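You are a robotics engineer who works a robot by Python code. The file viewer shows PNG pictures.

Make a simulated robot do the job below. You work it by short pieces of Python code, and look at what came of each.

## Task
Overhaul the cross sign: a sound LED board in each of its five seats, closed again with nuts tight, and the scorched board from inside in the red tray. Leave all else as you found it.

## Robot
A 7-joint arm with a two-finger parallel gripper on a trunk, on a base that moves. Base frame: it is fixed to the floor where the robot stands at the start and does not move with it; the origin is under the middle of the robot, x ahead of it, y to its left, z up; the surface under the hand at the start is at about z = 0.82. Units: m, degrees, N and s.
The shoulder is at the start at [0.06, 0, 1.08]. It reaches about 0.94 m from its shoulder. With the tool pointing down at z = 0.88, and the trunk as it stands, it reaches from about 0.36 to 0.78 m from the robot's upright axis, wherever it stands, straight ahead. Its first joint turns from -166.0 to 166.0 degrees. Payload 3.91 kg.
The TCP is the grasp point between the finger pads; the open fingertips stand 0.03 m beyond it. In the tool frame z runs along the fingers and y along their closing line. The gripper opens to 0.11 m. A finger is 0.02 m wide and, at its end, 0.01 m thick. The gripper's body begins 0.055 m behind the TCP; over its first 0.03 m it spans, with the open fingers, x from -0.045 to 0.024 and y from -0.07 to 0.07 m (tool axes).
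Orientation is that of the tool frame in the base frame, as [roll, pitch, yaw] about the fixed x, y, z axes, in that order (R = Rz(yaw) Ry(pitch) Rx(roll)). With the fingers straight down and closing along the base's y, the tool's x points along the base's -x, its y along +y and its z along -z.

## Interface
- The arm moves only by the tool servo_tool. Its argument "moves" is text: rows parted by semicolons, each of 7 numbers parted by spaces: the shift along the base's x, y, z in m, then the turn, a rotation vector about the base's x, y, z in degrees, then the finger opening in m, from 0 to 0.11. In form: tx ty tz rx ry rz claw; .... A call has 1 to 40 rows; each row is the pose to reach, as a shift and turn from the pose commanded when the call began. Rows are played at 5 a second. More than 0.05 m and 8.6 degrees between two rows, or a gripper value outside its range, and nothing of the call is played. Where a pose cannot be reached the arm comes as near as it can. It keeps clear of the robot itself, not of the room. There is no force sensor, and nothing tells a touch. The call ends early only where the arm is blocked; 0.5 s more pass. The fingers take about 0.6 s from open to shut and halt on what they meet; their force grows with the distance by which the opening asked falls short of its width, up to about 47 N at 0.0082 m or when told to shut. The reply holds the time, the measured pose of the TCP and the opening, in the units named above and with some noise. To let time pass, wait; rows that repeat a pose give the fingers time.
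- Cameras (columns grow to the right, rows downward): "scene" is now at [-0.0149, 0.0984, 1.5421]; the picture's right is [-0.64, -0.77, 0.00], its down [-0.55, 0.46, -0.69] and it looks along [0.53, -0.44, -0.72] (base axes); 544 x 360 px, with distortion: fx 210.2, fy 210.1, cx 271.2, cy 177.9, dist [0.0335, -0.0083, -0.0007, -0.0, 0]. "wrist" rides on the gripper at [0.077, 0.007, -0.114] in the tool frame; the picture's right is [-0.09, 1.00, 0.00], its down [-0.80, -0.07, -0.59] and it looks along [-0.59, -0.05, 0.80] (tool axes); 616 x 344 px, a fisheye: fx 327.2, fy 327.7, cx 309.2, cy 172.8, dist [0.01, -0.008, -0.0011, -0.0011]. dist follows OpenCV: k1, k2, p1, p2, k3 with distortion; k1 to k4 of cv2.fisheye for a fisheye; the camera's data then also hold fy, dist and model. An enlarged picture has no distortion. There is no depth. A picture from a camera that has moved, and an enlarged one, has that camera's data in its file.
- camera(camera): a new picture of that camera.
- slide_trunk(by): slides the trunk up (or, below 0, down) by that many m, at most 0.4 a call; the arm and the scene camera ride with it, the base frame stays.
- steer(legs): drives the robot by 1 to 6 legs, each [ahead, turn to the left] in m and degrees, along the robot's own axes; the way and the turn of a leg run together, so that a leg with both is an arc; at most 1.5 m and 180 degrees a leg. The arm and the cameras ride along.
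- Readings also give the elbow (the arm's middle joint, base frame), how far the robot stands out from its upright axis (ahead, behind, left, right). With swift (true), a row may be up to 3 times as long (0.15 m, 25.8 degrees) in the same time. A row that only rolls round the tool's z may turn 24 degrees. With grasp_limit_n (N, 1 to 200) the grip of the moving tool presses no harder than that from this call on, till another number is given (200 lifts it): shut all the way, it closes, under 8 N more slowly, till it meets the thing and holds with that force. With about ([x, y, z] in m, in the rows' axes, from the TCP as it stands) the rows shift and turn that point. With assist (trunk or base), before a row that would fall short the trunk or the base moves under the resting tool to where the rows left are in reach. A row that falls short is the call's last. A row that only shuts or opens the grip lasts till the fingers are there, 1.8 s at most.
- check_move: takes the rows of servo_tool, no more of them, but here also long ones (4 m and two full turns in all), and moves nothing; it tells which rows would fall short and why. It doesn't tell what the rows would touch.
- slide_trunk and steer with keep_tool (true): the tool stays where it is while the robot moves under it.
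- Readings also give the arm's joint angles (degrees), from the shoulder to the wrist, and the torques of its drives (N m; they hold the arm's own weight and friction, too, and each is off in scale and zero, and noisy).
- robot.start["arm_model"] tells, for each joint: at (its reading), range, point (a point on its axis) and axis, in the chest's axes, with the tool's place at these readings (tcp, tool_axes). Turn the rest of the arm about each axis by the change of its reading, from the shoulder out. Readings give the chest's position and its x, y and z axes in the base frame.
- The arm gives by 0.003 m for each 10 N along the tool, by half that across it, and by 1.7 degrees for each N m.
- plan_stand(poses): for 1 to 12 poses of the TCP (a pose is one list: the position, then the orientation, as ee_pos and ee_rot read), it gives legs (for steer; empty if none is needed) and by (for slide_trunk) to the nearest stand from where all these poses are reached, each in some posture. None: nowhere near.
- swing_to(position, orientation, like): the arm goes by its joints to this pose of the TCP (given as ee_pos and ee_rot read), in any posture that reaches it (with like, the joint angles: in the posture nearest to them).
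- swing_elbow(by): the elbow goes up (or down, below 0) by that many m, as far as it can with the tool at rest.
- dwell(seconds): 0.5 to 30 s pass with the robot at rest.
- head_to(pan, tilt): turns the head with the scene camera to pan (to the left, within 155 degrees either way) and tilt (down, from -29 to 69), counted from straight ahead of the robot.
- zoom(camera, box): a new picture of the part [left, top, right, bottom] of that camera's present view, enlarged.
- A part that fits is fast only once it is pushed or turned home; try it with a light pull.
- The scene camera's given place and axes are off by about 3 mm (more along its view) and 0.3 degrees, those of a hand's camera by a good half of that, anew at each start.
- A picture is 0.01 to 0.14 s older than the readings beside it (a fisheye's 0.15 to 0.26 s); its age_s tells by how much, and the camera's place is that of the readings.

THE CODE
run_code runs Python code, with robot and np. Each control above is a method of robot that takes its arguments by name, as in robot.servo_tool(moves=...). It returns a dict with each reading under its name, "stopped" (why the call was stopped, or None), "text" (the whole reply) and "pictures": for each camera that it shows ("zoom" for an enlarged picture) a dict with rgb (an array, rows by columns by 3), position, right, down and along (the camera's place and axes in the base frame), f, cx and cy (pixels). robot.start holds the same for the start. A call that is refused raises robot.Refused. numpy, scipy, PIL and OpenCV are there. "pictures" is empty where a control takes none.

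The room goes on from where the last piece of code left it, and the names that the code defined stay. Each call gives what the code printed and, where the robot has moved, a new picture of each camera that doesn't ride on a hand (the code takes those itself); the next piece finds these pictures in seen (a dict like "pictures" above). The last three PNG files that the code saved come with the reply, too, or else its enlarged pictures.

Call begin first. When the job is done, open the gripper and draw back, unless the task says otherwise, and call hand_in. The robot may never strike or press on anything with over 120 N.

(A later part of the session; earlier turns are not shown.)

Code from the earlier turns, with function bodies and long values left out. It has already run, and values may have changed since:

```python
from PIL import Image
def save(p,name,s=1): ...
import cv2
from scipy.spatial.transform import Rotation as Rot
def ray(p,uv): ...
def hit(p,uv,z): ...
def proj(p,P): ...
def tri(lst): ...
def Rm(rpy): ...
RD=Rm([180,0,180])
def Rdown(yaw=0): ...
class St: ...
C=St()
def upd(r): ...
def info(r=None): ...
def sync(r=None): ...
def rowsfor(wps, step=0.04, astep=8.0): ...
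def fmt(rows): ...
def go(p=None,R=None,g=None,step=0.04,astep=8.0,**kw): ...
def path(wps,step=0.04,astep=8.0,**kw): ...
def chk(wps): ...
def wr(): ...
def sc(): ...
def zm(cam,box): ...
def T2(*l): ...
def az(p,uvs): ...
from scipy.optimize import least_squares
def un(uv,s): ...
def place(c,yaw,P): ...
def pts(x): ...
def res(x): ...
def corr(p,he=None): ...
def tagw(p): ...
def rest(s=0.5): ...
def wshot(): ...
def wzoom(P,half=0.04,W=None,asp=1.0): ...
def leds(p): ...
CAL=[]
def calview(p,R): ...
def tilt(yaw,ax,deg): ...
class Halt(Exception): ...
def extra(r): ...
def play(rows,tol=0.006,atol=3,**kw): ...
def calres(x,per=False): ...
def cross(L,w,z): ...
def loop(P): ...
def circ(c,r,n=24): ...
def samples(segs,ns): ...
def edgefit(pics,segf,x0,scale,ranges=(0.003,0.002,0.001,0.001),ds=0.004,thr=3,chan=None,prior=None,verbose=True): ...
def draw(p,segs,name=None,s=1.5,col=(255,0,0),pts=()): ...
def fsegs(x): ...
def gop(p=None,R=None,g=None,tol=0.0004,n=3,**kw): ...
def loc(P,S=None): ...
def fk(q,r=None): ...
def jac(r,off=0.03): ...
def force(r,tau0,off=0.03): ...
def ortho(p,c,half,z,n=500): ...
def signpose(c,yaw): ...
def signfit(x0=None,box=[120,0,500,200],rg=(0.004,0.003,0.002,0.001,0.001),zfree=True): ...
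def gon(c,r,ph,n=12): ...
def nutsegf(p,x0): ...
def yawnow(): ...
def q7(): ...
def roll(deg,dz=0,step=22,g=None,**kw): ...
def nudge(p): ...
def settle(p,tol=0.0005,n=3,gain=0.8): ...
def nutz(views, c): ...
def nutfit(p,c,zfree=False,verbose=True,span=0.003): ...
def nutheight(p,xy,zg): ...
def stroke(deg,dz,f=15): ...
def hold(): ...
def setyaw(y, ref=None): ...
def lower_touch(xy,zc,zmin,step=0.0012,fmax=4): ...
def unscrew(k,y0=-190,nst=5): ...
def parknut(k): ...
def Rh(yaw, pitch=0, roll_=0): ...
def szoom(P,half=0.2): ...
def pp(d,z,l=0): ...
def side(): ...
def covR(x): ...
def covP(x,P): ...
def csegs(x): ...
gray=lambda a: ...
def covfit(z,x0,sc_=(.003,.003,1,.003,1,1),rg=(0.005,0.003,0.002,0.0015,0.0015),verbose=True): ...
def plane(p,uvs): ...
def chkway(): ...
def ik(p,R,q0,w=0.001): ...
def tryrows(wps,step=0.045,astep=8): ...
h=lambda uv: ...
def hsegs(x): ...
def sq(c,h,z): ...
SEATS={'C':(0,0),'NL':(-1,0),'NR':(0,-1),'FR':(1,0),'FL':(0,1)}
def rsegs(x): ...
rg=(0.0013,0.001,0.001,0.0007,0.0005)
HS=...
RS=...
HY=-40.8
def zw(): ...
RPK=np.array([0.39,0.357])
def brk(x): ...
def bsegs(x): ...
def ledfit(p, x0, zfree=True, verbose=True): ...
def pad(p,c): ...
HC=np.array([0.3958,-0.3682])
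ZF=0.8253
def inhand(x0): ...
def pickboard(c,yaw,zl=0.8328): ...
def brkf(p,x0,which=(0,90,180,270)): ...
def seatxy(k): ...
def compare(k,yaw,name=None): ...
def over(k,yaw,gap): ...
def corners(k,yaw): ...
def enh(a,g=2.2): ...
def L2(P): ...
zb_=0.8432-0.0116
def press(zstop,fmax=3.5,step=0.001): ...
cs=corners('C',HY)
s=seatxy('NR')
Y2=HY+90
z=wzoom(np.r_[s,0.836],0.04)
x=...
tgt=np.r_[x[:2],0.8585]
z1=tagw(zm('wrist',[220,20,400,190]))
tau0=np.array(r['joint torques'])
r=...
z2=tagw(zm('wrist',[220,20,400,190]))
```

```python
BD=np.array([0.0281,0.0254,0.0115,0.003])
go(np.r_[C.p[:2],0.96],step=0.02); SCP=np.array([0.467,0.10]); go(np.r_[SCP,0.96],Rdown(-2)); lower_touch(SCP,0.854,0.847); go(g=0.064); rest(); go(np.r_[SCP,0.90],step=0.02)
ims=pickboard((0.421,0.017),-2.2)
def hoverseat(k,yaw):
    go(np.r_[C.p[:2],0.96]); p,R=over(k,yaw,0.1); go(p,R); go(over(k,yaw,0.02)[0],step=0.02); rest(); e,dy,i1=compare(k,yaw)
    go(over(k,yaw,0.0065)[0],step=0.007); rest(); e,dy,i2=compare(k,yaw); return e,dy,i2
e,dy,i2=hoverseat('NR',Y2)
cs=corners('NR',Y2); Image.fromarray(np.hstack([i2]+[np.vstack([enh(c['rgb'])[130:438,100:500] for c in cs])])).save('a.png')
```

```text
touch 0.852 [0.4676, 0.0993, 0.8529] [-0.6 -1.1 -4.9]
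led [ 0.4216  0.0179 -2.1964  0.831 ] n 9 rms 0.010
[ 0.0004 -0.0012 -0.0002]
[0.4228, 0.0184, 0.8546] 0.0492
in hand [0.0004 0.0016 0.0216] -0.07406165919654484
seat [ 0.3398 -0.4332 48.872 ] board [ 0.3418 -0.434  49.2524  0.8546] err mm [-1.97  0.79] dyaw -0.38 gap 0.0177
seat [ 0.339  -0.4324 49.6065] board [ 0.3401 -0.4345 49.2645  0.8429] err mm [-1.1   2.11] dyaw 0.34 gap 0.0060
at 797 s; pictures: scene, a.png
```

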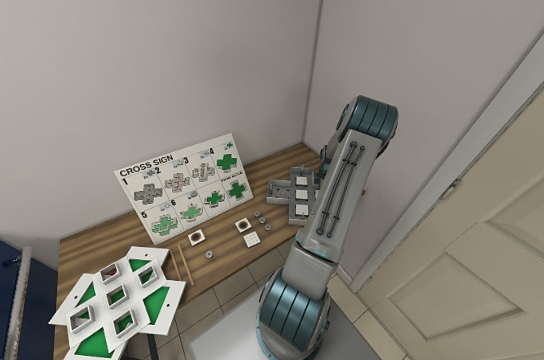

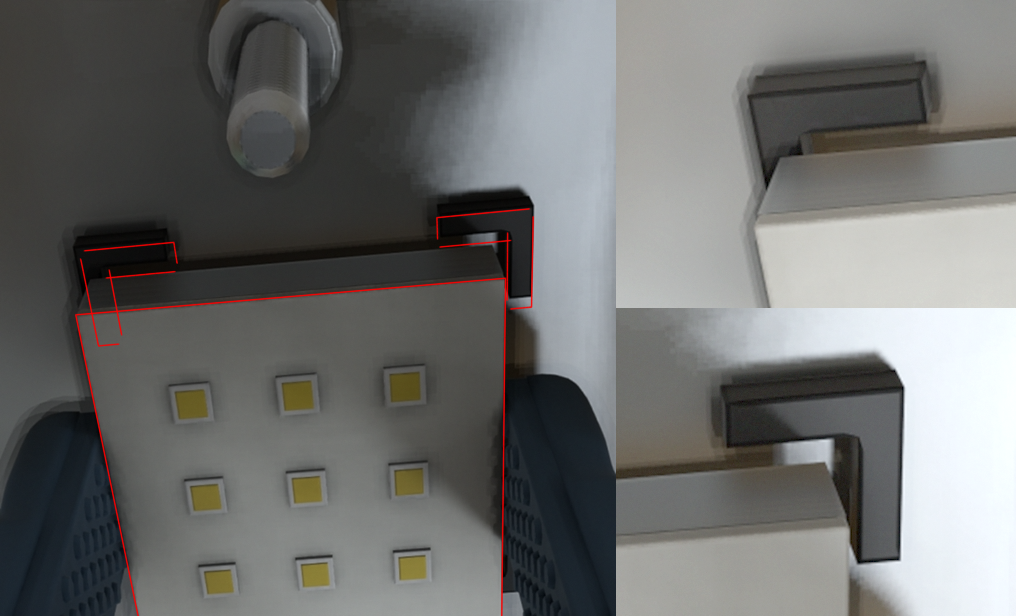

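```python
def Ly(P,k,yaw): return Rot.from_euler('z',-yaw,degrees=True).apply(np.array(P)-np.r_[seatxy(k),0])
for n,a,b,z_ in [('top outer',(233,226),(388,209),ZF+0.003),('top inner',(285,263),(343,258),ZF+0.003),('board bot',(262,287),(308,285),0.8429-0.0116)]:
    A=Ly(hit(cs[0],a,z_),'NR',Y2);B_=Ly(hit(cs[1],b,z_),'NR',Y2); print(n,A[:2]*1000,B_[:2]*1000,'width %.2f mid %.2f'%((B_-A)[1]*1000,(B_+A)[1]*500))
CAMO=np.median([c[1]['Rt'].inv().apply(c[1]['raw']['position']-c[1]['tp']) for c in CAL],axis=0); print(CAMO)
def tcpof(p): return p['raw']['position']-p['Rt'].apply(CAMO)
print(tcpof(cs[0]),tcpof(cs[1]),C.last['ee_pos'],C.p)
for i in range(6): print(rest()['ee_pos'])
```

```text
top outer [-29.3531 -27.7865] [-29.5564  29.0039] width 56.79 mid 0.61
top inner [-26.6379 -24.8451] [-26.6623  26.1695] width 51.01 mid 0.66
board bot [-26.2004 -26.038 ] [-26.1223  23.5355] width 49.57 mid -1.25
[ 0.0769  0.0068 -0.1136]
[ 0.3407 -0.4349  0.8646] [ 0.3407 -0.4349  0.8646] [0.3416, -0.4347, 0.8645] [ 0.3412 -0.4339  0.865 ]
[0.3416, -0.4346, 0.8645]
[0.3416, -0.4346, 0.8645]
[0.3416, -0.4346, 0.8645]
[0.3416, -0.4346, 0.8645]
[0.3416, -0.4346, 0.8645]
[0.3416, -0.4346, 0.8645]
at 800 s; pictures: scene
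```

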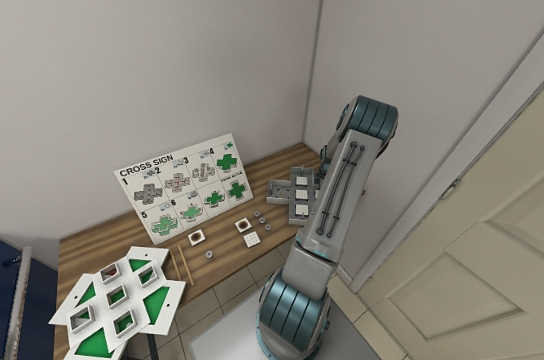

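```python
def shiftl(yaw,dx,dy,dz=0): 
    go(C.p+Rot.from_euler('z',yaw,degrees=True).apply([dx,dy,dz])*0.001); rest()
def showc(k,yaw):
    cs=corners(k,yaw); Image.fromarray(np.hstack([enh(c['rgb'])[100:450,100:500] for c in cs])).save('a.png'); return cs
shiftl(Y2,0.25,1.9,-1); cs=showc('NR',Y2)
```

```text
at 801 s; pictures: scene, a.png
```

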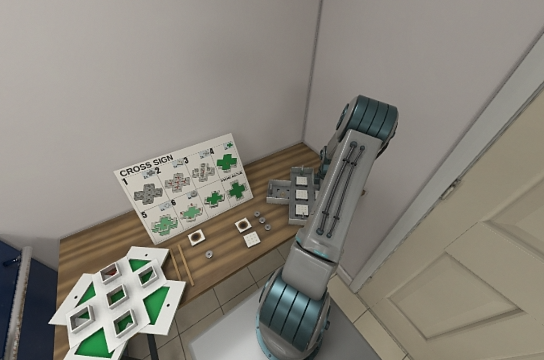

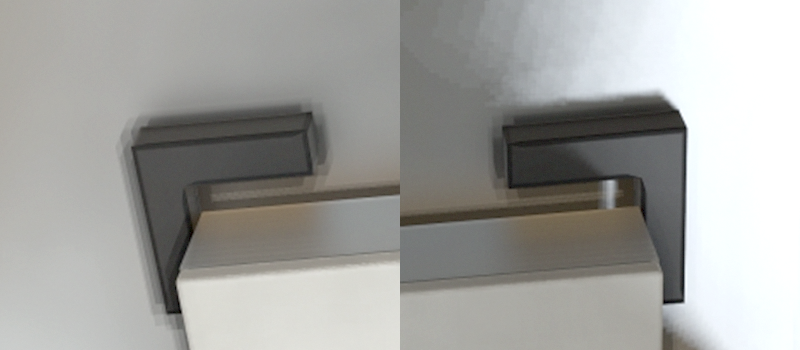

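```python
shiftl(Y2,-0.2,-0.5,0); gap=press(0.853,step=0.0013); rest(); cs=showc('NR',Y2)
```

```text
cmd 0.8627 [0.3409, -0.4315, 0.8615] gap 0.0030 [ 0.6 -0.   0.4]
cmd 0.8614 [0.3413, -0.4331, 0.8612] gap 0.0027 [ 0.1 -0.6  0.2]
cmd 0.8601 [0.341, -0.4319, 0.8588] gap 0.0003 [ 0.6  0.3 -0.3]
cmd 0.8588 [0.34, -0.4321, 0.8589] gap 0.0004 [-0.4  0.5  0.4]
cmd 0.8575 [0.3401, -0.4322, 0.8586] gap 0.0001 [ 0.7  0.2 -3.6]
at 805 s; pictures: scene, a.png
```

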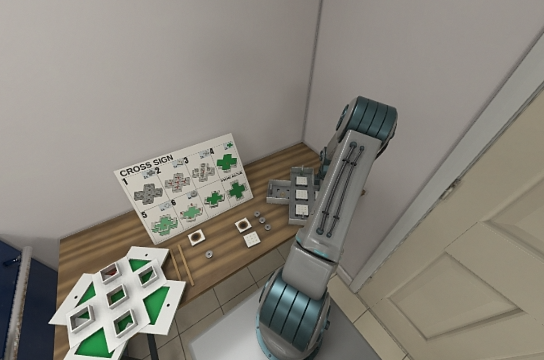

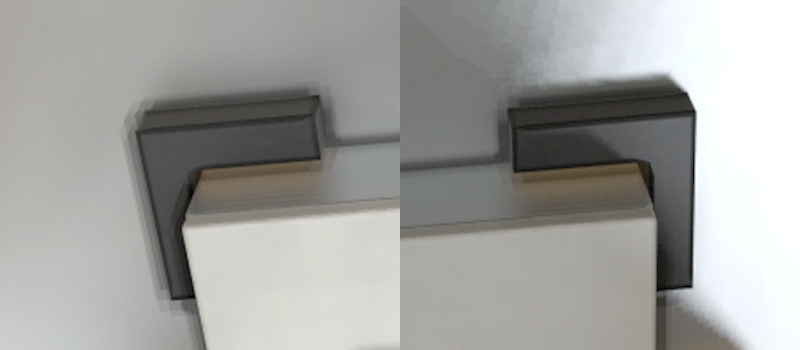

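```python
go(C.p+[0,0,0.0008]); go(g=0.06); rest(); go(C.p+[0,0,0.02],step=0.008); go(np.r_[C.p[:2],0.94])
def pickboard(c,yaw,zl=0.8328):
    go(np.r_[C.p[:2],0.96],g=0.062); go(np.r_[c,0.96],Rdown(yaw)); go(np.r_[c,0.90],step=0.03); rest()
    z=wzoom(np.r_[c,zl],0.04); x=ledfit(z,[c[0],c[1],yaw,zl]); rel=np.r_[x[:2],x[3]]-tcpof(z); print('rel',rel,'book',tcpof(z)-C.p)
    go(np.r_[C.p[:2]+rel[:2],zl+0.0215],Rdown(x[2]),step=0.015); rest()
    go(g=0.0,grasp_limit_n=18); r=rest(); print(r['ee_pos'],r['gripper_width'])
    go(C.p+[0,0,0.015],step=0.006); go(np.r_[C.p[:2],0.93],step=0.03); r=rest()
    z2,xh=inhand([*r['ee_pos'][:2],x[2],r['ee_pos'][2]-0.0212])
    Rt=Rm(r['ee_rot']); C.off=Rt.inv().apply(np.r_[xh[:2],xh[3]]-tcpof(z2)); C.dyaw=(xh[2]-(Rt*RD.inv()).as_rotvec(degrees=True)[2]+45)%90-45
    print('in hand',C.off,C.dyaw); return [z['rgb'],z2['rgb']]
ims=pickboard((0.3386,-0.0675),-8.4)
e,dy,i2=hoverseat('FL',Y2-180)
cs=showc('FL',Y2-180); Image.fromarray(cv2.resize(i2,(450,450))).save('b.png')
```

```text
led [ 0.3385 -0.068  -8.4393  0.8317] n 9 rms 0.014
rel [-0.0004 -0.0027 -0.0663] book [ 0.0003  0.0022 -0.002 ]
[0.3373, -0.07, 0.8522] 0.0496
in hand [-0.0011  0.0002  0.0214] -0.1306669018809643
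seat [   0.4525   -0.3027 -130.8445] board [   0.4505   -0.3029 -130.68      0.8573] err mm [1.98 0.21] dyaw -0.16 gap 0.0204
seat [   0.4524   -0.3028 -130.6664] board [   0.4522   -0.3027 -130.5634    0.8431] err mm [ 0.18 -0.07] dyaw -0.10 gap 0.0062
at 826 s; pictures: scene, a.png, b.png
```

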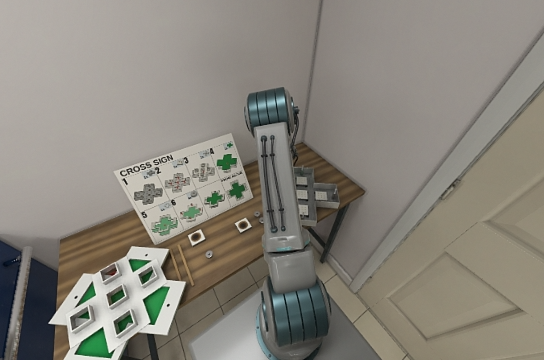

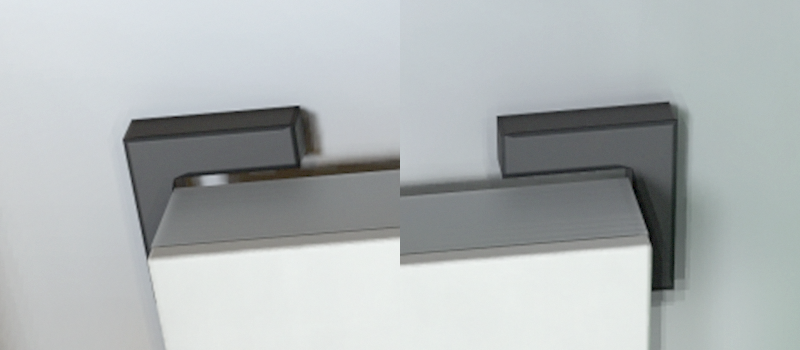

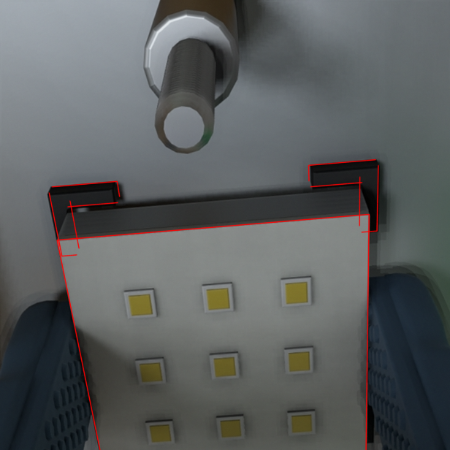

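```python
Y3=Y2-180; zb_=tcpof(cs[0])[2]-C.off[2]-0.0116; print(zb_-ZF,C.p)
for n,a,b,z_ in [('top outer',(223,239),(379,219),ZF+0.003),('top inner',(273,276),(333,266),ZF+0.003),('board bot',(278,288),(328,277),zb_),('board top',(248,359),(351,341),zb_+0.0106)]:
    A=Ly(hit(cs[0],a,z_),'FL',Y3);B_=Ly(hit(cs[1],b,z_),'FL',Y3); print(n,A[:2]*1000,B_[:2]*1000,'width %.2f mid %.2f'%((B_-A)[1]*1000,(B_+A)[1]*500))
```

```text
0.006470717419234551 [ 0.4524 -0.3023  0.8648]
top outer [-28.4685 -28.3337] [-28.6575  28.541 ] width 56.87 mid 0.10
top inner [-25.7322 -25.4942] [-25.8233  25.6005] width 51.09 mid 0.05
board bot [-26.1125 -24.5918] [-26.3326  24.8358] width 49.43 mid 0.12
board top [-25.5358 -25.0739] [-25.9951  24.9143] width 49.99 mid -0.08
at 826 s; pictures: none, as the robot has not moved
```

```python
shiftl(Y3,1.1,0,-0.5); gap=press(0.853,step=0.0013); rest(); cs=showc('FL',Y3)
```

```text
cmd 0.8630 [0.4516, -0.3018, 0.8618] gap 0.0035 [ 0.1 -0.3  0.6]
cmd 0.8617 [0.4516, -0.3018, 0.8618] gap 0.0035 [ 0.5 -0.4 -0.8]
cmd 0.8604 [0.4512, -0.3026, 0.8584] gap 0.0001 [ 0.3 -0.4 -0.4]
cmd 0.8591 [0.4511, -0.3027, 0.8583] gap 0.0000 [ 0.2 -0.2  0.6]
cmd 0.8578 [0.452, -0.302, 0.8575] gap -0.0008 [ 0.5 -1.6 -0.9]
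cmd 0.8565 [0.4519, -0.302, 0.8575] gap -0.0008 [ 0.7 -1.3 -4.8]
at 830 s; pictures: scene, a.png
```

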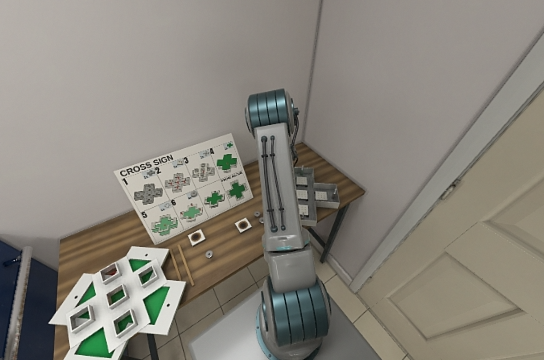

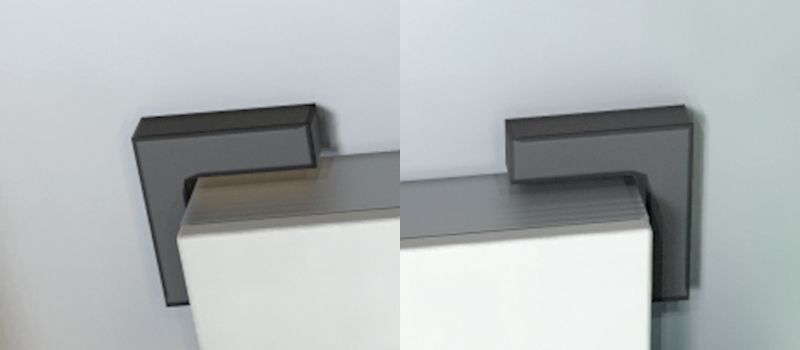

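```python
go(C.p+[0,0,0.001]); go(g=0.06); rest(); go(C.p+[0,0,0.02],step=0.008); go(np.r_[C.p[:2],0.97],g=0.11)
rows_=[]
for yaw in (Y3,Y3+180):
    d=Rot.from_euler('z',yaw,degrees=True).apply([1,0,0]); 
    go(np.r_[HC+(-0.015*d[:2]),1.05]); roll(yaw-yawnow()); rest(); W=wshot(); ims=[]
    for k in SEATS:
        z=wzoom(np.r_[seatxy(k),0.833],0.04,W); x=ledfit(z,[*seatxy(k),HY,0.8369],verbose=False); print(k,(x[:2]-seatxy(k))*1000,round(x[2],2),round(x[3],4)); ims.append(cv2.resize(enh(z['rgb']),(300,300),interpolation=cv2.INTER_AREA))
    rows_.append(np.hstack(ims))
Image.fromarray(np.vstack(rows_)).save('a.png')
```

```text
C [0. 0.] -40.8 0.8369
NL [0. 0.] -40.8 0.8369
NR [34.8901 41.4228] -41.28 0.9343
Traceback (most recent call last):
  File "code78", line 8, in <module>
    z=wzoom(np.r_[seatxy(k),0.833],0.04,W); x=ledfit(z,[*seatxy(k),HY,0.8369],verbose=False); print(k,(x[:2]-seatxy(k))*1000,round(x[2],2),round(x[3],4)); ims.append(cv2.resize(enh(z['rgb']),(300,300),interpolation=cv2.INTER_AREA))
                                              ~~~~~~^^^^^^^^^^^^^^^^^^^^^^^^^^^^^^^^^^^^^^^^
  File "code64", line 19, in ledfit
    uv=proj(p,place(x[:2],x[2],G*0.013)+[0,0,x[3]]); d=np.linalg.norm(uv[:,None]-ce[None],axis=2); j=d.argmin(1); ok=d.min(1)*mpp<(0.006 if it==0 else 0.001)
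                                                                      ~~~~~~~~~~^~~~~~~~~
ValueError: operands could not be broadcast together with shapes (9,1,2) (1,0)
at 837 s; pictures: scene, 1064_zoom.png, 1065_zoom.png, 1066_zoom.png
```

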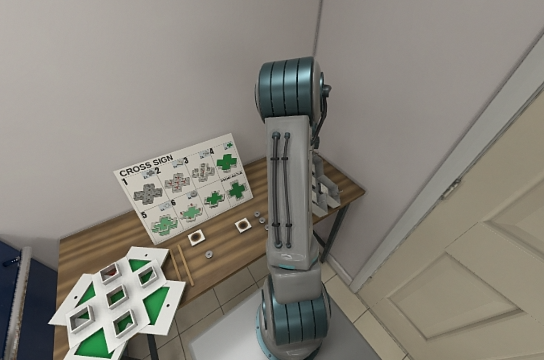

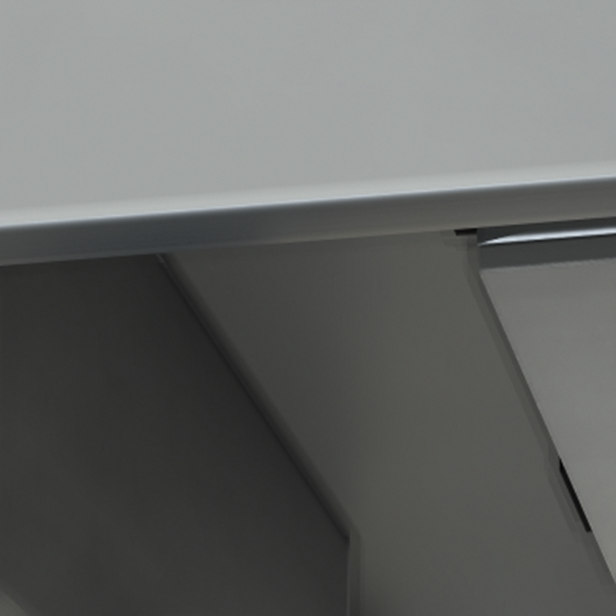

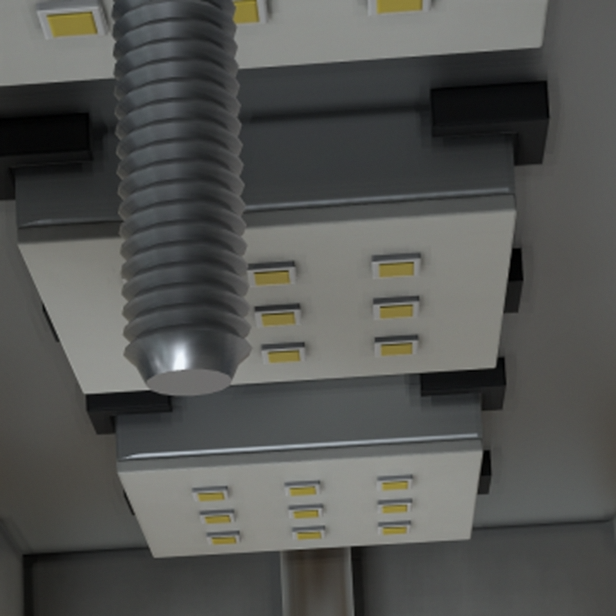

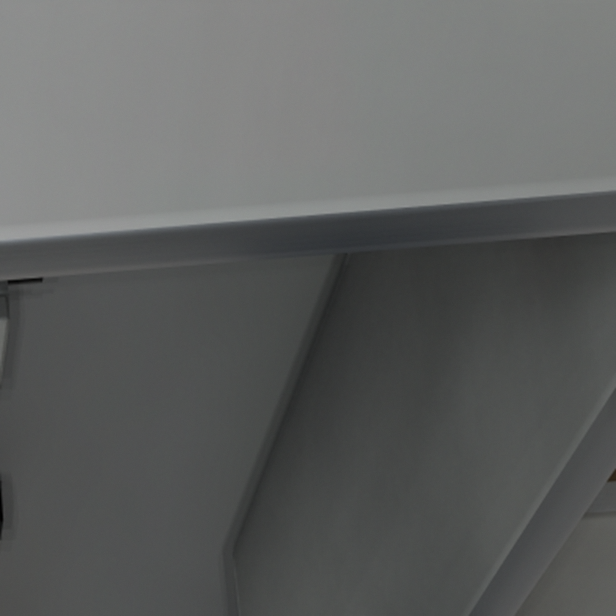

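```python
info(); print(C.p,yawnow(),C.last['elbow'])
W=wshot(); save(W,'a.png',2)
zs=szoom([0.42,-0.37,0.92],0.3); save(zs,'b.png',2)
```

```text
t 835.9 pos [0.4056, -0.3567, 1.044] rot [-179.6, -0.5, 49.3] w 0.0839 q [27.3, 28.5, -22.5, 98.8, 13.3, 55.7, 75.8] tau [-0.12, -28.88, -2.87, -16.14, 0.17, -0.39, 0.08] stop None
[ 0.4056 -0.3568  1.05  ] -130.80000000000004 [0.2207, -0.1116, 1.4202]
at 840 s; pictures: a.png, b.png
```

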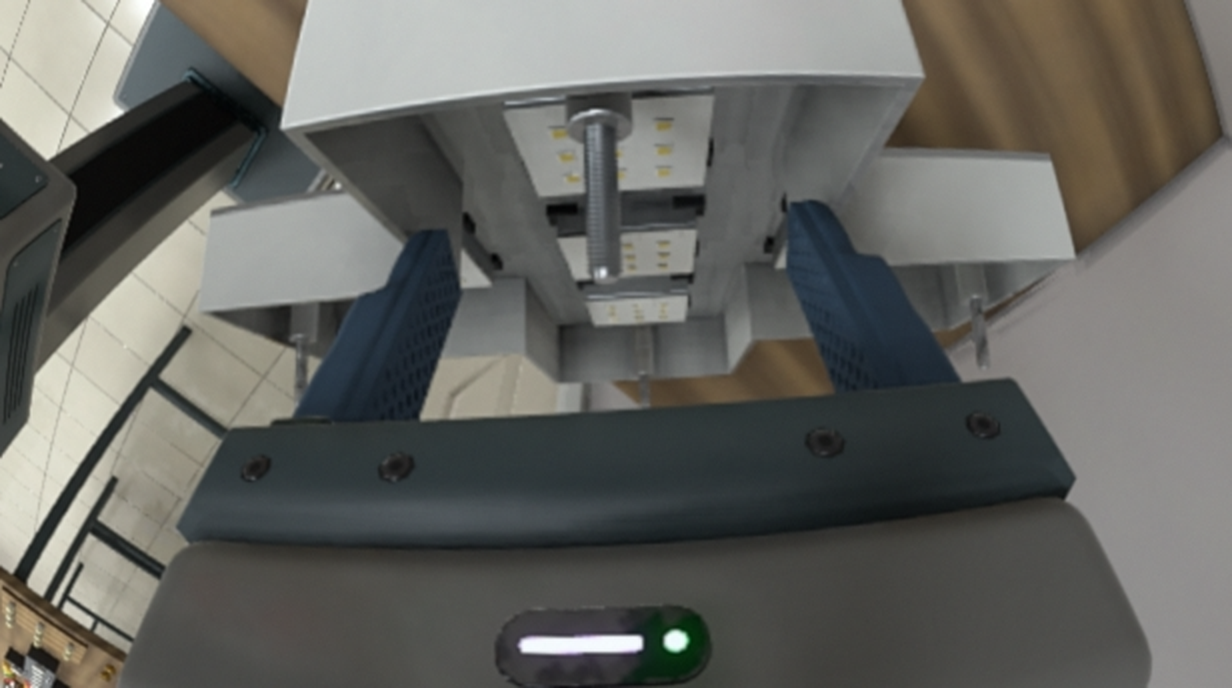

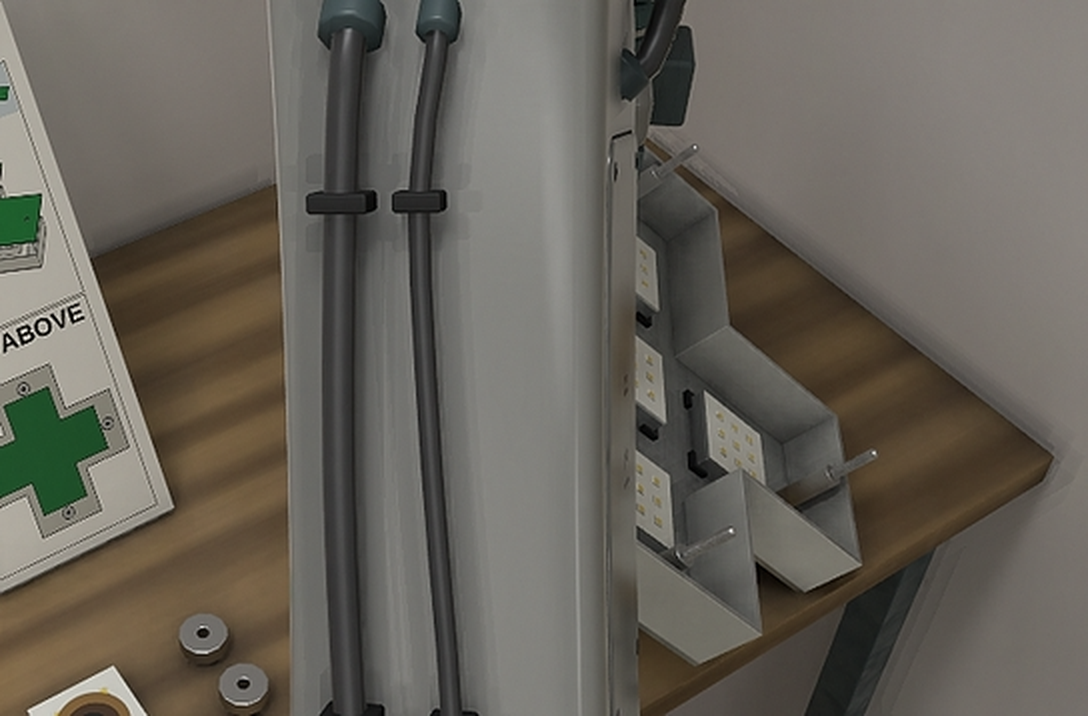

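```python
Lh,wh,hh=0.155,0.055,0.0405
MP=np.array([(-wh,Lh,hh),(wh,Lh,hh),(-Lh,wh,hh),(-Lh,wh,0),(Lh,wh,hh),(Lh,wh,0),(0,0.141,0.0668),(0.141,0,0.0668),(0,-0.0858,0.0157),(0,0,0.0157)])
UV=un([(281,129),(923,77),(200,311),(210,212),(1075,258),(1049,155),(603,274),(985,366),(639,312),(629,257)],2)
def hp(x,P): return Rot.from_euler('xyz',x[3:],degrees=True).apply(P)+x[:3]
F=least_squares(lambda x:(proj(W,hp(x,MP))-UV).ravel(),[0.38,-0.39,0.93,46,0,HY],x_scale=[.01]*3+[1]*3,loss='soft_l1')
print(F.x,F.fun.round(1)); HT=F.x
low=hp(HT,np.array([(-wh,-Lh,0),(wh,-Lh,0),(-Lh,-wh,0),(Lh,-wh,0)])); print(low)
Rr=Rot.from_euler('xyz',HT[3:],degrees=True); tip=tcpof(W)+W['Rt'].apply([0,0,0.03]); print('tip in housing',Rr.inv().apply(tip-HT[:3]), Rr.inv().apply(tcpof(W)+W['Rt'].apply([[0.01,0,0.03],[-0.01,0,0.03]])-HT[:3]))
print(force(C.last,np.array([0.6,-19.5,-1.5,-9.2,0.2,0,0.13])))
```

```text
[  0.3815  -0.3835   0.9222  42.0772  -0.1282 -41.2396] [-0.4  0.5  0.   0.9 -1.1  0.5  0.8 -1.6 -0.   0.6 -0.4 -0.9  0.1 -2.3  0.2 -0.4 -0.1  0.3  0.8  0.4]
[[ 0.2645 -0.4339  0.8182]
 [ 0.3472 -0.5064  0.8185]
 [ 0.2381 -0.3121  0.885 ]
 [ 0.4712 -0.5165  0.8857]]
tip in housing [0.0003 0.0892 0.0428] [[0.0002 0.0967 0.0362]
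 [0.0004 0.0818 0.0495]]
[ 1.7809 -1.0898 19.6005 -0.0965  0.1594  0.057 ]
at 840 s; pictures: none, as the robot has not moved
```

```python
u=np.array([-np.sin(np.radians(HT[5])),np.cos(np.radians(HT[5])),0]); axr=np.array([u[1],-u[0],0])
def piv(th): 
    t=np.radians(th); return u*(0.251*np.cos(t)-0.038*np.sin(t))+np.array([0,0,0.251*np.sin(t)+0.038*np.cos(t)])
arm_=C.R.apply([0.009,0,0.028]); P0=C.p+arm_; R0_=C.R
ths=[42,41.3,39.8,37.5,34.5,31,27.5,24,20.5,17,13.5,10.5,8,6,4.5,3.3,2.4,1.6,0.9,0.3,-0.3]
rows=[]
for th in ths:
    D=Rot.from_rotvec(-axr*np.radians(min(42-th,12)))
    rows.append((P0+piv(th)-piv(42)-D.apply(arm_),D*R0_,0.11))
print(rows[-1][0])
r=play(rows,tol=0.015,atol=5,grasp_limit_n=200); info()
W=wshot(); save(W,'a.png',1.6)
```

```text
[ 0.469  -0.2846  0.8918]
t 846.0 pos [0.4708, -0.283, 0.8902] rot [-179.5, 12.8, 49.3] w 0.0839 q [10.7, 46.1, -24.2, 100.5, 7.6, 39.5, 96.2] tau [3.4, -24.68, -4.36, -6.63, 0.06, -0.67, -0.06] stop None
at 846 s; pictures: scene, a.png
```

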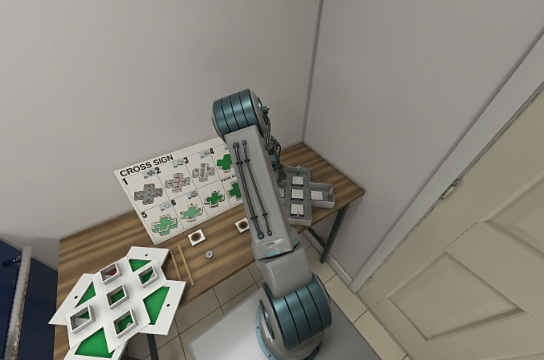

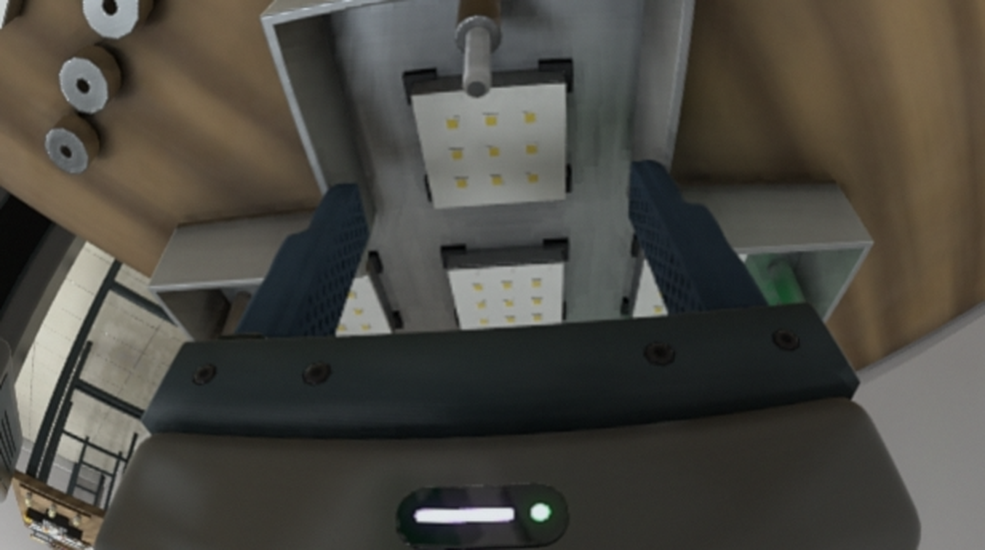

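```python
r=go(C.p+[0.001,0.001,-0.002],tol=0.01); info()
r=go(g=0.062,tol=0.01); r=rest(); info(); assert r['gripper_width']<0.066
go(C.p+[0,0,0.05],step=0.01); r=rest(); info()
go([0.42,-0.34,1.03],Rdown(Y3),step=0.03); rest(); assert abs(C.last['gripper_width']-0.062)<0.003
go(g=0.11); go([0.41,-0.35,1.05]); rest(); H4=zw()
HS2=edgefit([H4],hsegs,np.r_[0.41,-0.353,-41.2,HS[3:]],[.003,.003,1,0,0,0,0],ranges=(0.006,0.004,0.003)+rg,ds=0.003)
draw(H4,hsegs(HS2),'a.png',1.5);
```

```text
t 848.5 pos [0.4707, -0.2831, 0.8902] rot [-179.5, 12.3, 49.3] w 0.0839 q [11.0, 46.0, -24.0, 100.6, 7.8, 39.4, 96.0] tau [0.37, -21.23, -2.57, -6.5, 0.38, -0.4, 0.49] stop None
t 850.0 pos [0.4697, -0.2828, 0.8877] rot [-179.8, 12.1, 49.2] w 0.0615 q [11.2, 45.9, -23.7, 101.0, 8.1, 38.7, 95.7] tau [1.14, -23.4, -3.07, -6.43, 0.11, 0.07, 0.13] stop None
t 852.0 pos [0.4694, -0.283, 0.9383] rot [-179.8, 12.1, 49.2] w 0.0615 q [10.9, 40.5, -24.3, 100.5, 5.3, 44.1, 96.8] tau [1.08, -21.88, -2.91, -7.3, 0.14, 0.04, 0.11] stop None
fit [  0.408   -0.3525 -41.1404   0.8617   0.1537   0.0545   0.0025] n 653 med mm 0.32
at 855 s; pictures: scene, a.png
```

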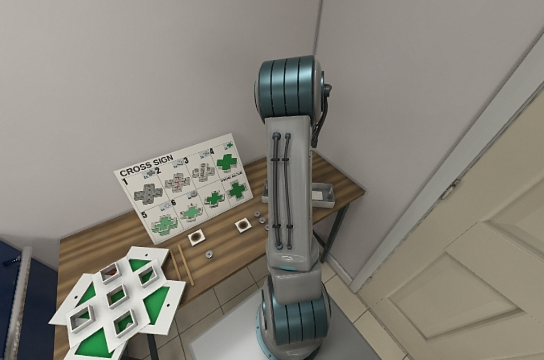

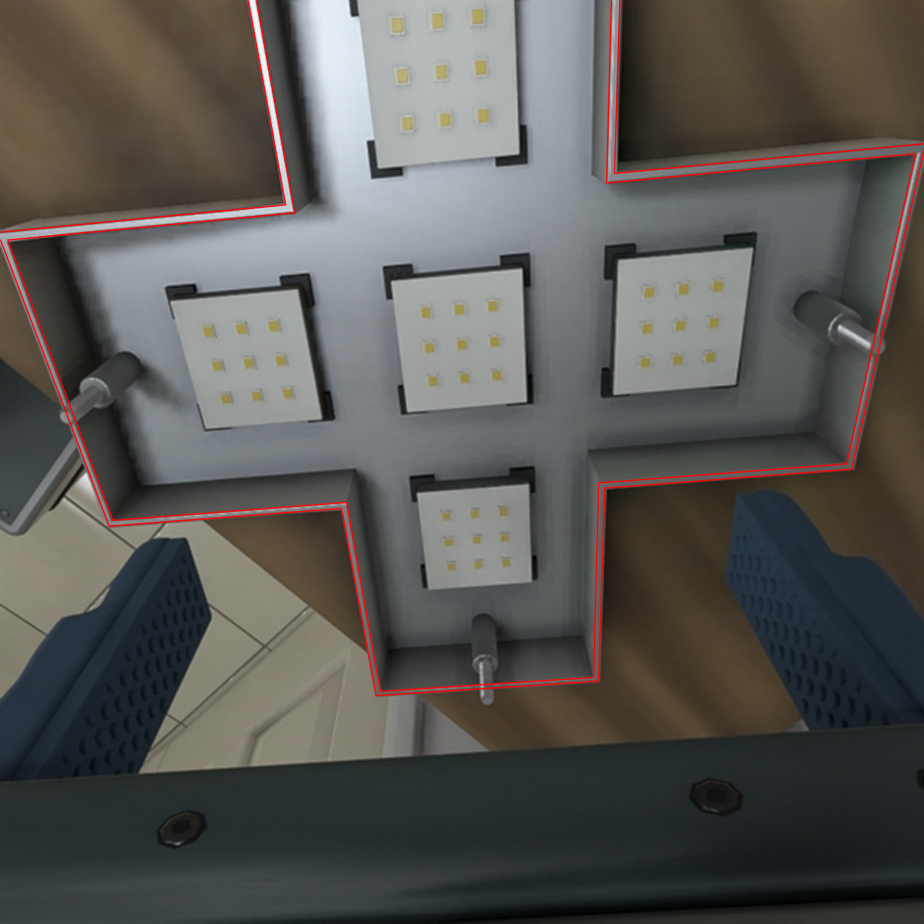

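```python
HY=-41.14; HC=np.array([0.4088,-0.3523]); Y3=HY-90
rows_=[]; LD={}
for yaw in (Y3,Y3+180):
    d=Rot.from_euler('z',yaw,degrees=True).apply([1,0,0]); 
    go(np.r_[HC+(-0.04*d[:2]),1.05]); roll(yaw-yawnow()); rest(); W=wshot(); ims=[]
    for k in SEATS:
        z=wzoom(np.r_[seatxy(k),0.833],0.04,W)
        try:
            x=ledfit(z,[*seatxy(k),HY,0.8369],verbose=False); print(k,((x[:2]-seatxy(k))*1000).round(1),round(x[2],2),round(x[3],4)); LD.setdefault(k,[]).append((z,x))
        except Exception as e: print(k,'no fit')
        ims.append(cv2.resize(enh(z['rgb']),(300,300),interpolation=cv2.INTER_AREA))
    rows_.append(np.hstack(ims))
for k,l in LD.items():
    if len(l)==2: print(k,tri([(z,proj(z,[x[0],x[1],x[3]])) for z,x in l]))
Image.fromarray(np.vstack(rows_)).save('a.png')
```

```text
C [ 0.3 -1.8] -40.89 0.8364
NL [ 0.1 -1.6] -41.08 0.8367
NR [ 0.2 -2. ] -41.1 0.8362
FR [ 0.5 -2. ] -41.12 0.8359
FL [ 0.5 -1.6] -40.92 0.8367
C [ 0.  -1.2] -40.99 0.8367
NL [-0.1 -0.9] -41.21 0.8364
NR [-0.2 -1.3] -41.23 0.837
FR [ 0.  -1.4] -41.18 0.8372
FL [ 0.3 -1. ] -40.96 0.8364
C (array([ 0.409 , -0.3537,  0.8369]), [0.0003183582793407535, 0.00031835827934082974])
NL (array([ 0.3443, -0.2973,  0.837 ]), [0.000291097113940892, 0.0002910971139408109])
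NR (array([ 0.3524, -0.4184,  0.8366]), [0.0003834886001867381, 0.0003834886001868203])
FR (array([ 0.4738, -0.4103,  0.8367]), [0.00017670507780295978, 0.00017670507780297447])
FL (array([ 0.4656, -0.2891,  0.8368]), [0.00024859359396812124, 0.00024859359396814824])
at 861 s; pictures: scene, a.png
```

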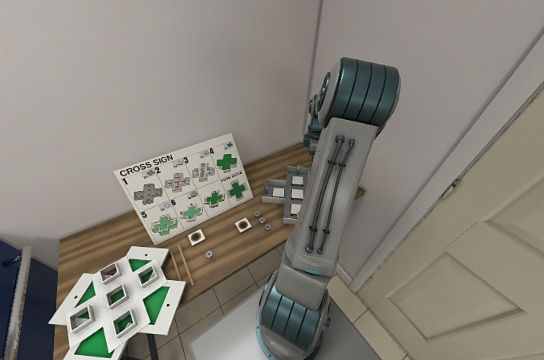

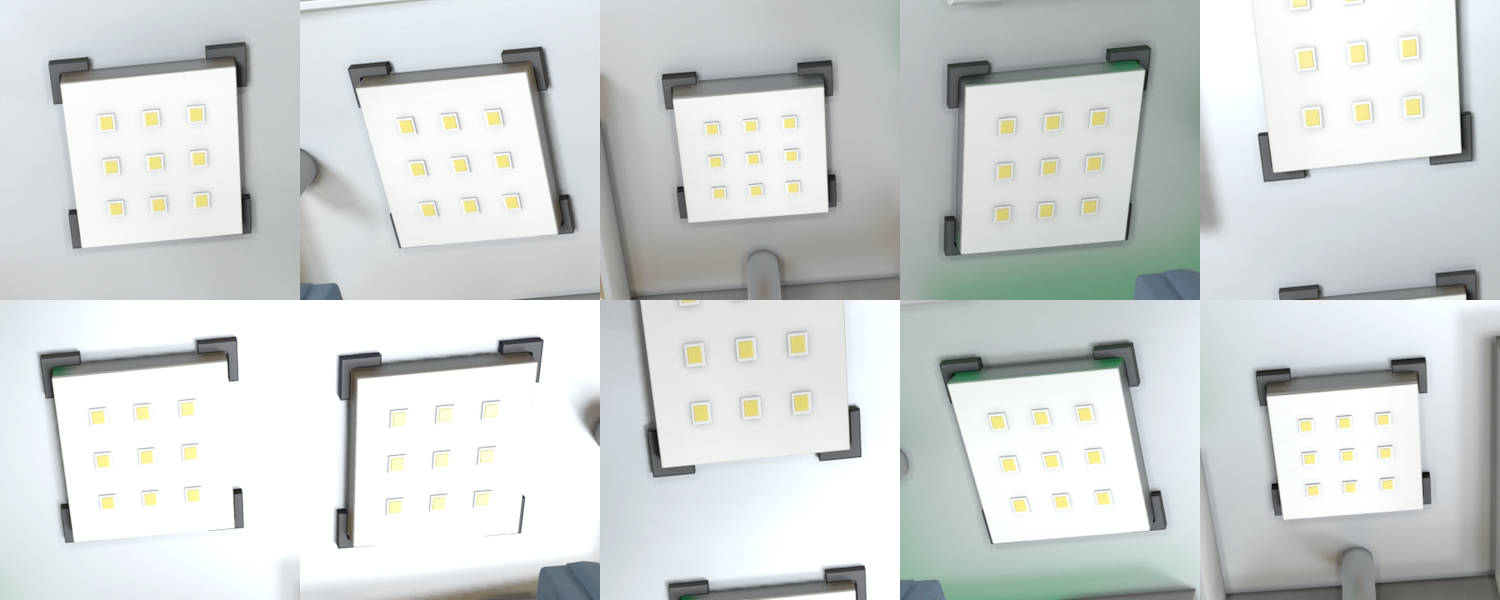

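```python
HC=np.array([0.4092,-0.3533]); HY=-41.1
roll(0-yawnow()); go([0.40,0.0,1.05],g=0.062); go(np.r_[RPK,1.0],Rdown(4.5)); go(np.r_[RPK,0.94]); rest()
z=zw(); x0=RS.copy(); x0[:4]=[RPK[0],RPK[1],4.5,0.8585+0.021]; X=edgefit([z],rsegs,x0,[.003,.003,1,.003,0,0,0],ranges=(0.002,)+rg,ds=0.002)
print(tcpof(z)-C.p)
go(np.r_[X[:2],0.8955],Rdown(X[2]),step=0.012); rest()
go(g=0.0,grasp_limit_n=25); r=rest(); info()
go(C.p+[0,0,0.012],step=0.004); go(np.r_[C.p[:2],0.99],step=0.02); rest()
z1=zw(); t=tcpof(z1); X1=edgefit([z1],rsegs,np.r_[t[:2],X[2],t[2]-0.015,RS[4:]],[.003,.003,1,.003,0,0,0],ranges=(0.002,)+rg,ds=0.002)
ROFF=z1['Rt'].inv().apply(np.r_[X1[:2],X1[3]]-t); RDY=X1[2]-(z1['Rt']*RD.inv()).as_rotvec(degrees=True)[2]; print(ROFF,RDY)
Image.fromarray(np.hstack([draw(z,rsegs(X),s=0.8),draw(z1,rsegs(X1),s=0.8)])).save('a.png')
```

```text
fit [0.3908 0.3586 4.4957 0.8785 0.0857 0.0229 0.0198] n 625 med mm 0.09
[-0.0007 -0.0002 -0.0005]
t 872.0 pos [0.3929, 0.3596, 0.8966] rot [180.0, 0.1, -175.5] w 0.0457 q [-28.8, 42.4, 22.1, 105.1, -24.9, 37.2, 61.3] tau [0.18, -22.26, 0.76, -6.29, 0.12, -0.2, 0.2] stop None
fit [0.3904 0.3597 4.4526 0.9718 0.0857 0.0229 0.0198] n 423 med mm 0.10
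[0.0004 0.0002 0.0176] -0.047375713615339876
at 875 s; pictures: scene, a.png
```

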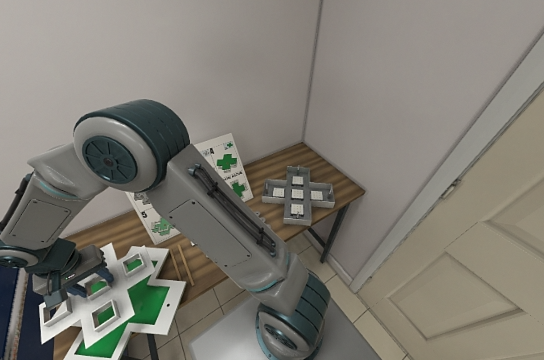

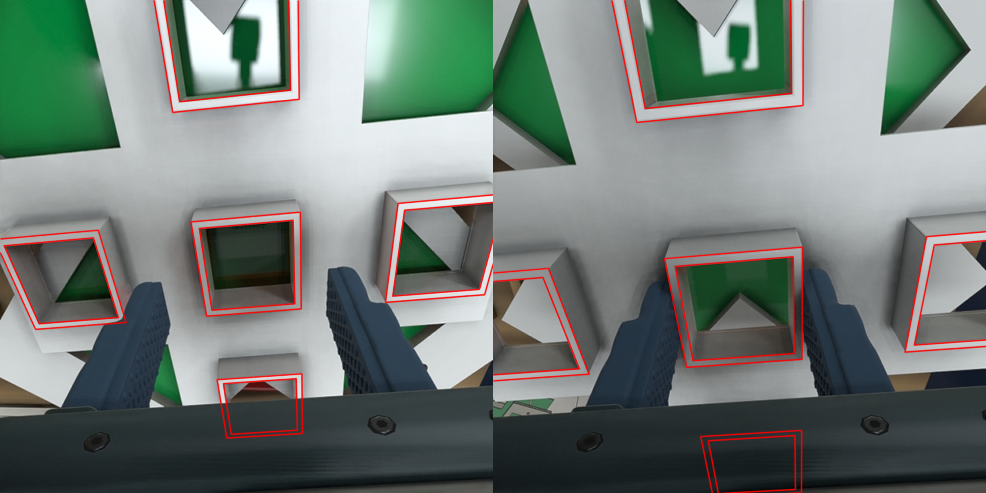

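```python
go([0.40,0.0,0.99],Rdown(-15),step=0.03); R_=Rdown(HY-RDY); pc=np.r_[HC,0]-R_.apply(ROFF)*[1,1,0]
go(pc+[0,0,0.99],R_,step=0.03); go(pc+[0,0,0.925],step=0.02); go(pc+[0,0,0.9075],step=0.006); rest()
def nearsegs(x):
    cx,cy,yaw,zt,L,w,t=x; out=[]
    for s in (1,-1):
        for ww in (w,w-t):
            out+=[tuple(place((cx,cy),yaw,[(-ww,s*ww,zt),(-0.115,s*ww,zt)])),tuple(place((cx,cy),yaw,[(-ww,s*ww,zt),(-ww,s*0.115,zt)]))]
    return out
z=zw(); t=tcpof(z); Xr=edgefit([z],rsegs,np.r_[t[:2],HY,t[2]-ROFF[2],RS[4:]],[.003,.003,1,0,0,0,0],ranges=(0.002,)+rg,ds=0.002)
def platesegs(x): return loop(place(x[:2],x[2],cross(0.123,0.0505,x[3]-0.019)))
draw(z,platesegs(Xr),'a.png',2); print(t)
```

```text
fit [  0.4088  -0.3524 -41.0237   0.8897   0.0857   0.0229   0.0198] n 420 med mm 0.10
[ 0.4087 -0.3531  0.9073]
at 884 s; pictures: scene, a.png
```

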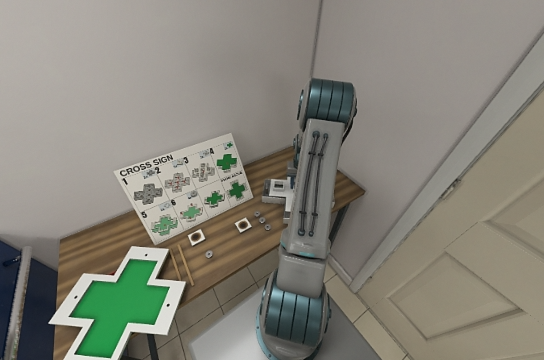

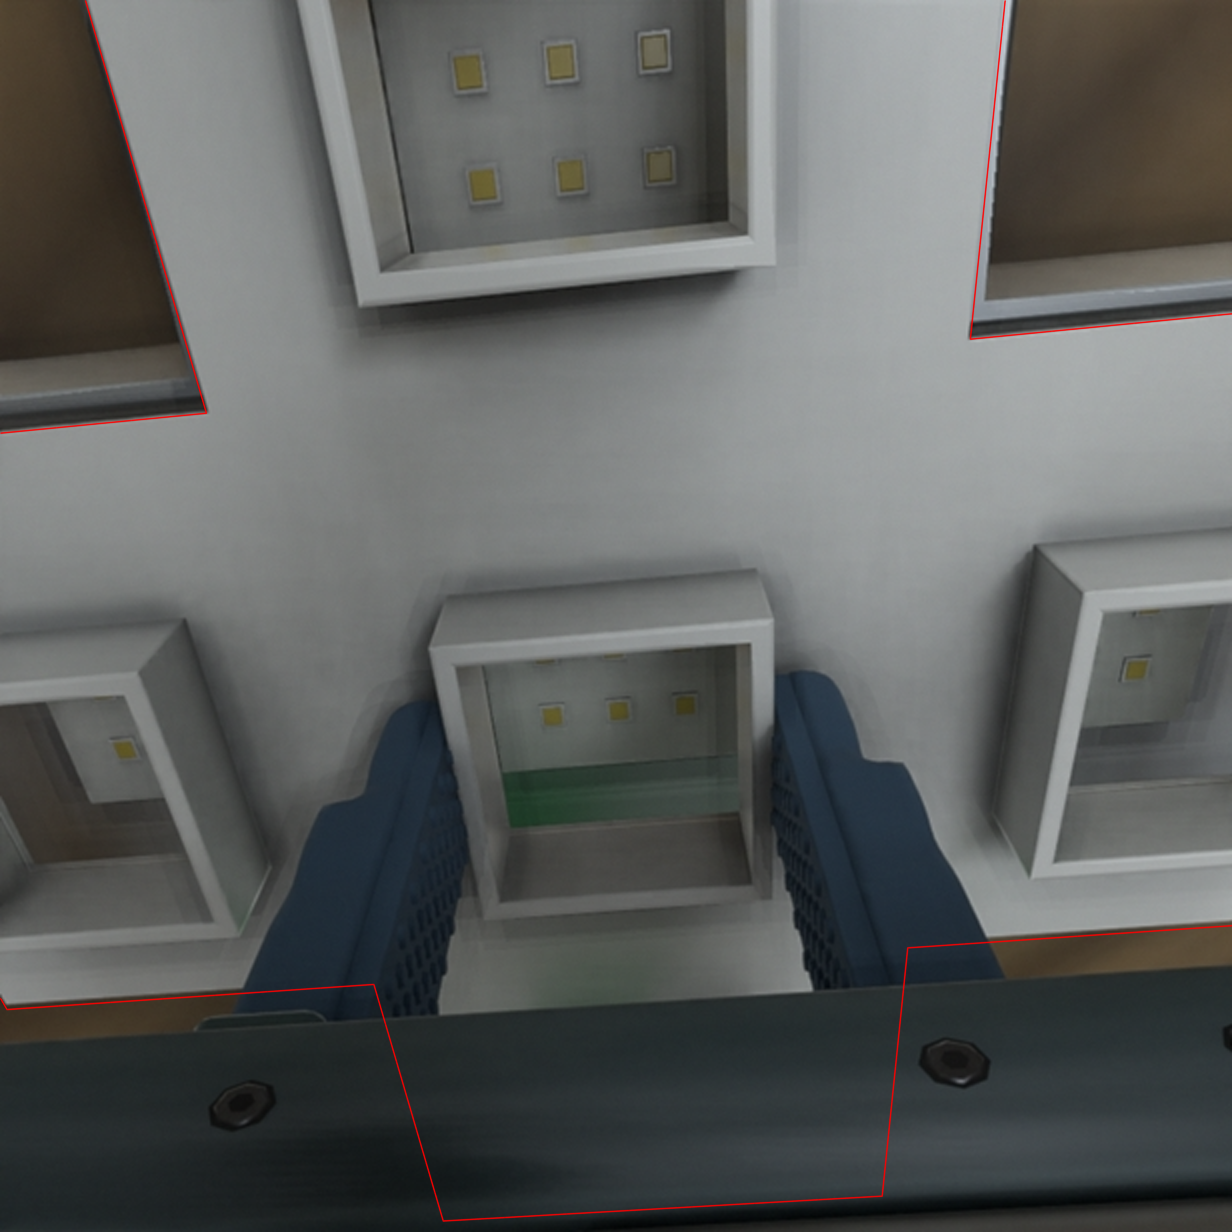

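```python
Lr=lambda P:Rot.from_euler('z',-Xr[2],degrees=True).apply(P-np.r_[Xr[:2],0])*1000
q_=Lr(hit(z,un([(988,299),(190,376),(1230,278),(5,394),(1006,20),(98,20)],2),0.862)); print(q_[:,:2].round(1))
ex=(q_[0,0]+q_[1,0])/2+55; ey=(q_[0,1]+q_[1,1])/2; print(ex,ey)
if abs(ex)<2.5 and abs(ey)<2.5:
    shiftl(HY,ex,ey,0); tau0=np.array(C.last['joint torques'])
    for zc in list(np.arange(0.904,0.895,-0.002))+list(np.arange(0.892,0.879,-0.004))+list(np.arange(0.878,0.871,-0.001)):
        r=go(np.r_[C.p[:2],zc],tol=0.008); F=force(r,tau0); print(round(zc,4),r['ee_pos'],F[:3].round(1))
        if F[2]<-4.5: break
    rest(); z=zw(); save(z,'a.png')
```

```text
[[-53.7  54.9]
 [-53.9 -54.5]
 [-53.3  86.6]
 [-53.9 -81. ]
 [-82.5  53.5]
 [-91.7 -52.9]]
1.2272961898518346 0.23449717430438355
0.904 [0.4092, -0.3541, 0.9016] [ 0.2 -0.5  0. ]
0.902 [0.4103, -0.352, 0.9017] [ 0.1  0.  -0.6]
0.9 [0.4092, -0.3525, 0.8997] [-1.  -0.  -0.1]
0.898 [0.4104, -0.3534, 0.8968] [-0.1  0.1  0.9]
0.896 [0.412, -0.3544, 0.8952] [-0.5 -0.2  0.8]
0.892 [0.4121, -0.3548, 0.8918] [ 0.4 -0.6 -0.6]
0.888 [0.4107, -0.3528, 0.8881] [-0.2  0.2  1. ]
0.884 [0.411, -0.3534, 0.8835] [0.1 0.  0.7]
0.88 [0.4114, -0.3536, 0.8795] [-0.2 -0.1  0.6]
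0.878 [0.4108, -0.3522, 0.8768] [ 0.1 -0.1  1. ]
0.877 [0.4108, -0.3522, 0.8769] [-0.5  0.2  0.8]
0.876 [0.4106, -0.3529, 0.8763] [-0.3 -0.1  1.3]
0.875 [0.4106, -0.353, 0.8762] [ 0.3  0.3 -0.9]
0.874 [0.4106, -0.353, 0.876] [ 0.7 -0.5 -5. ]
at 892 s; pictures: scene, a.png
```

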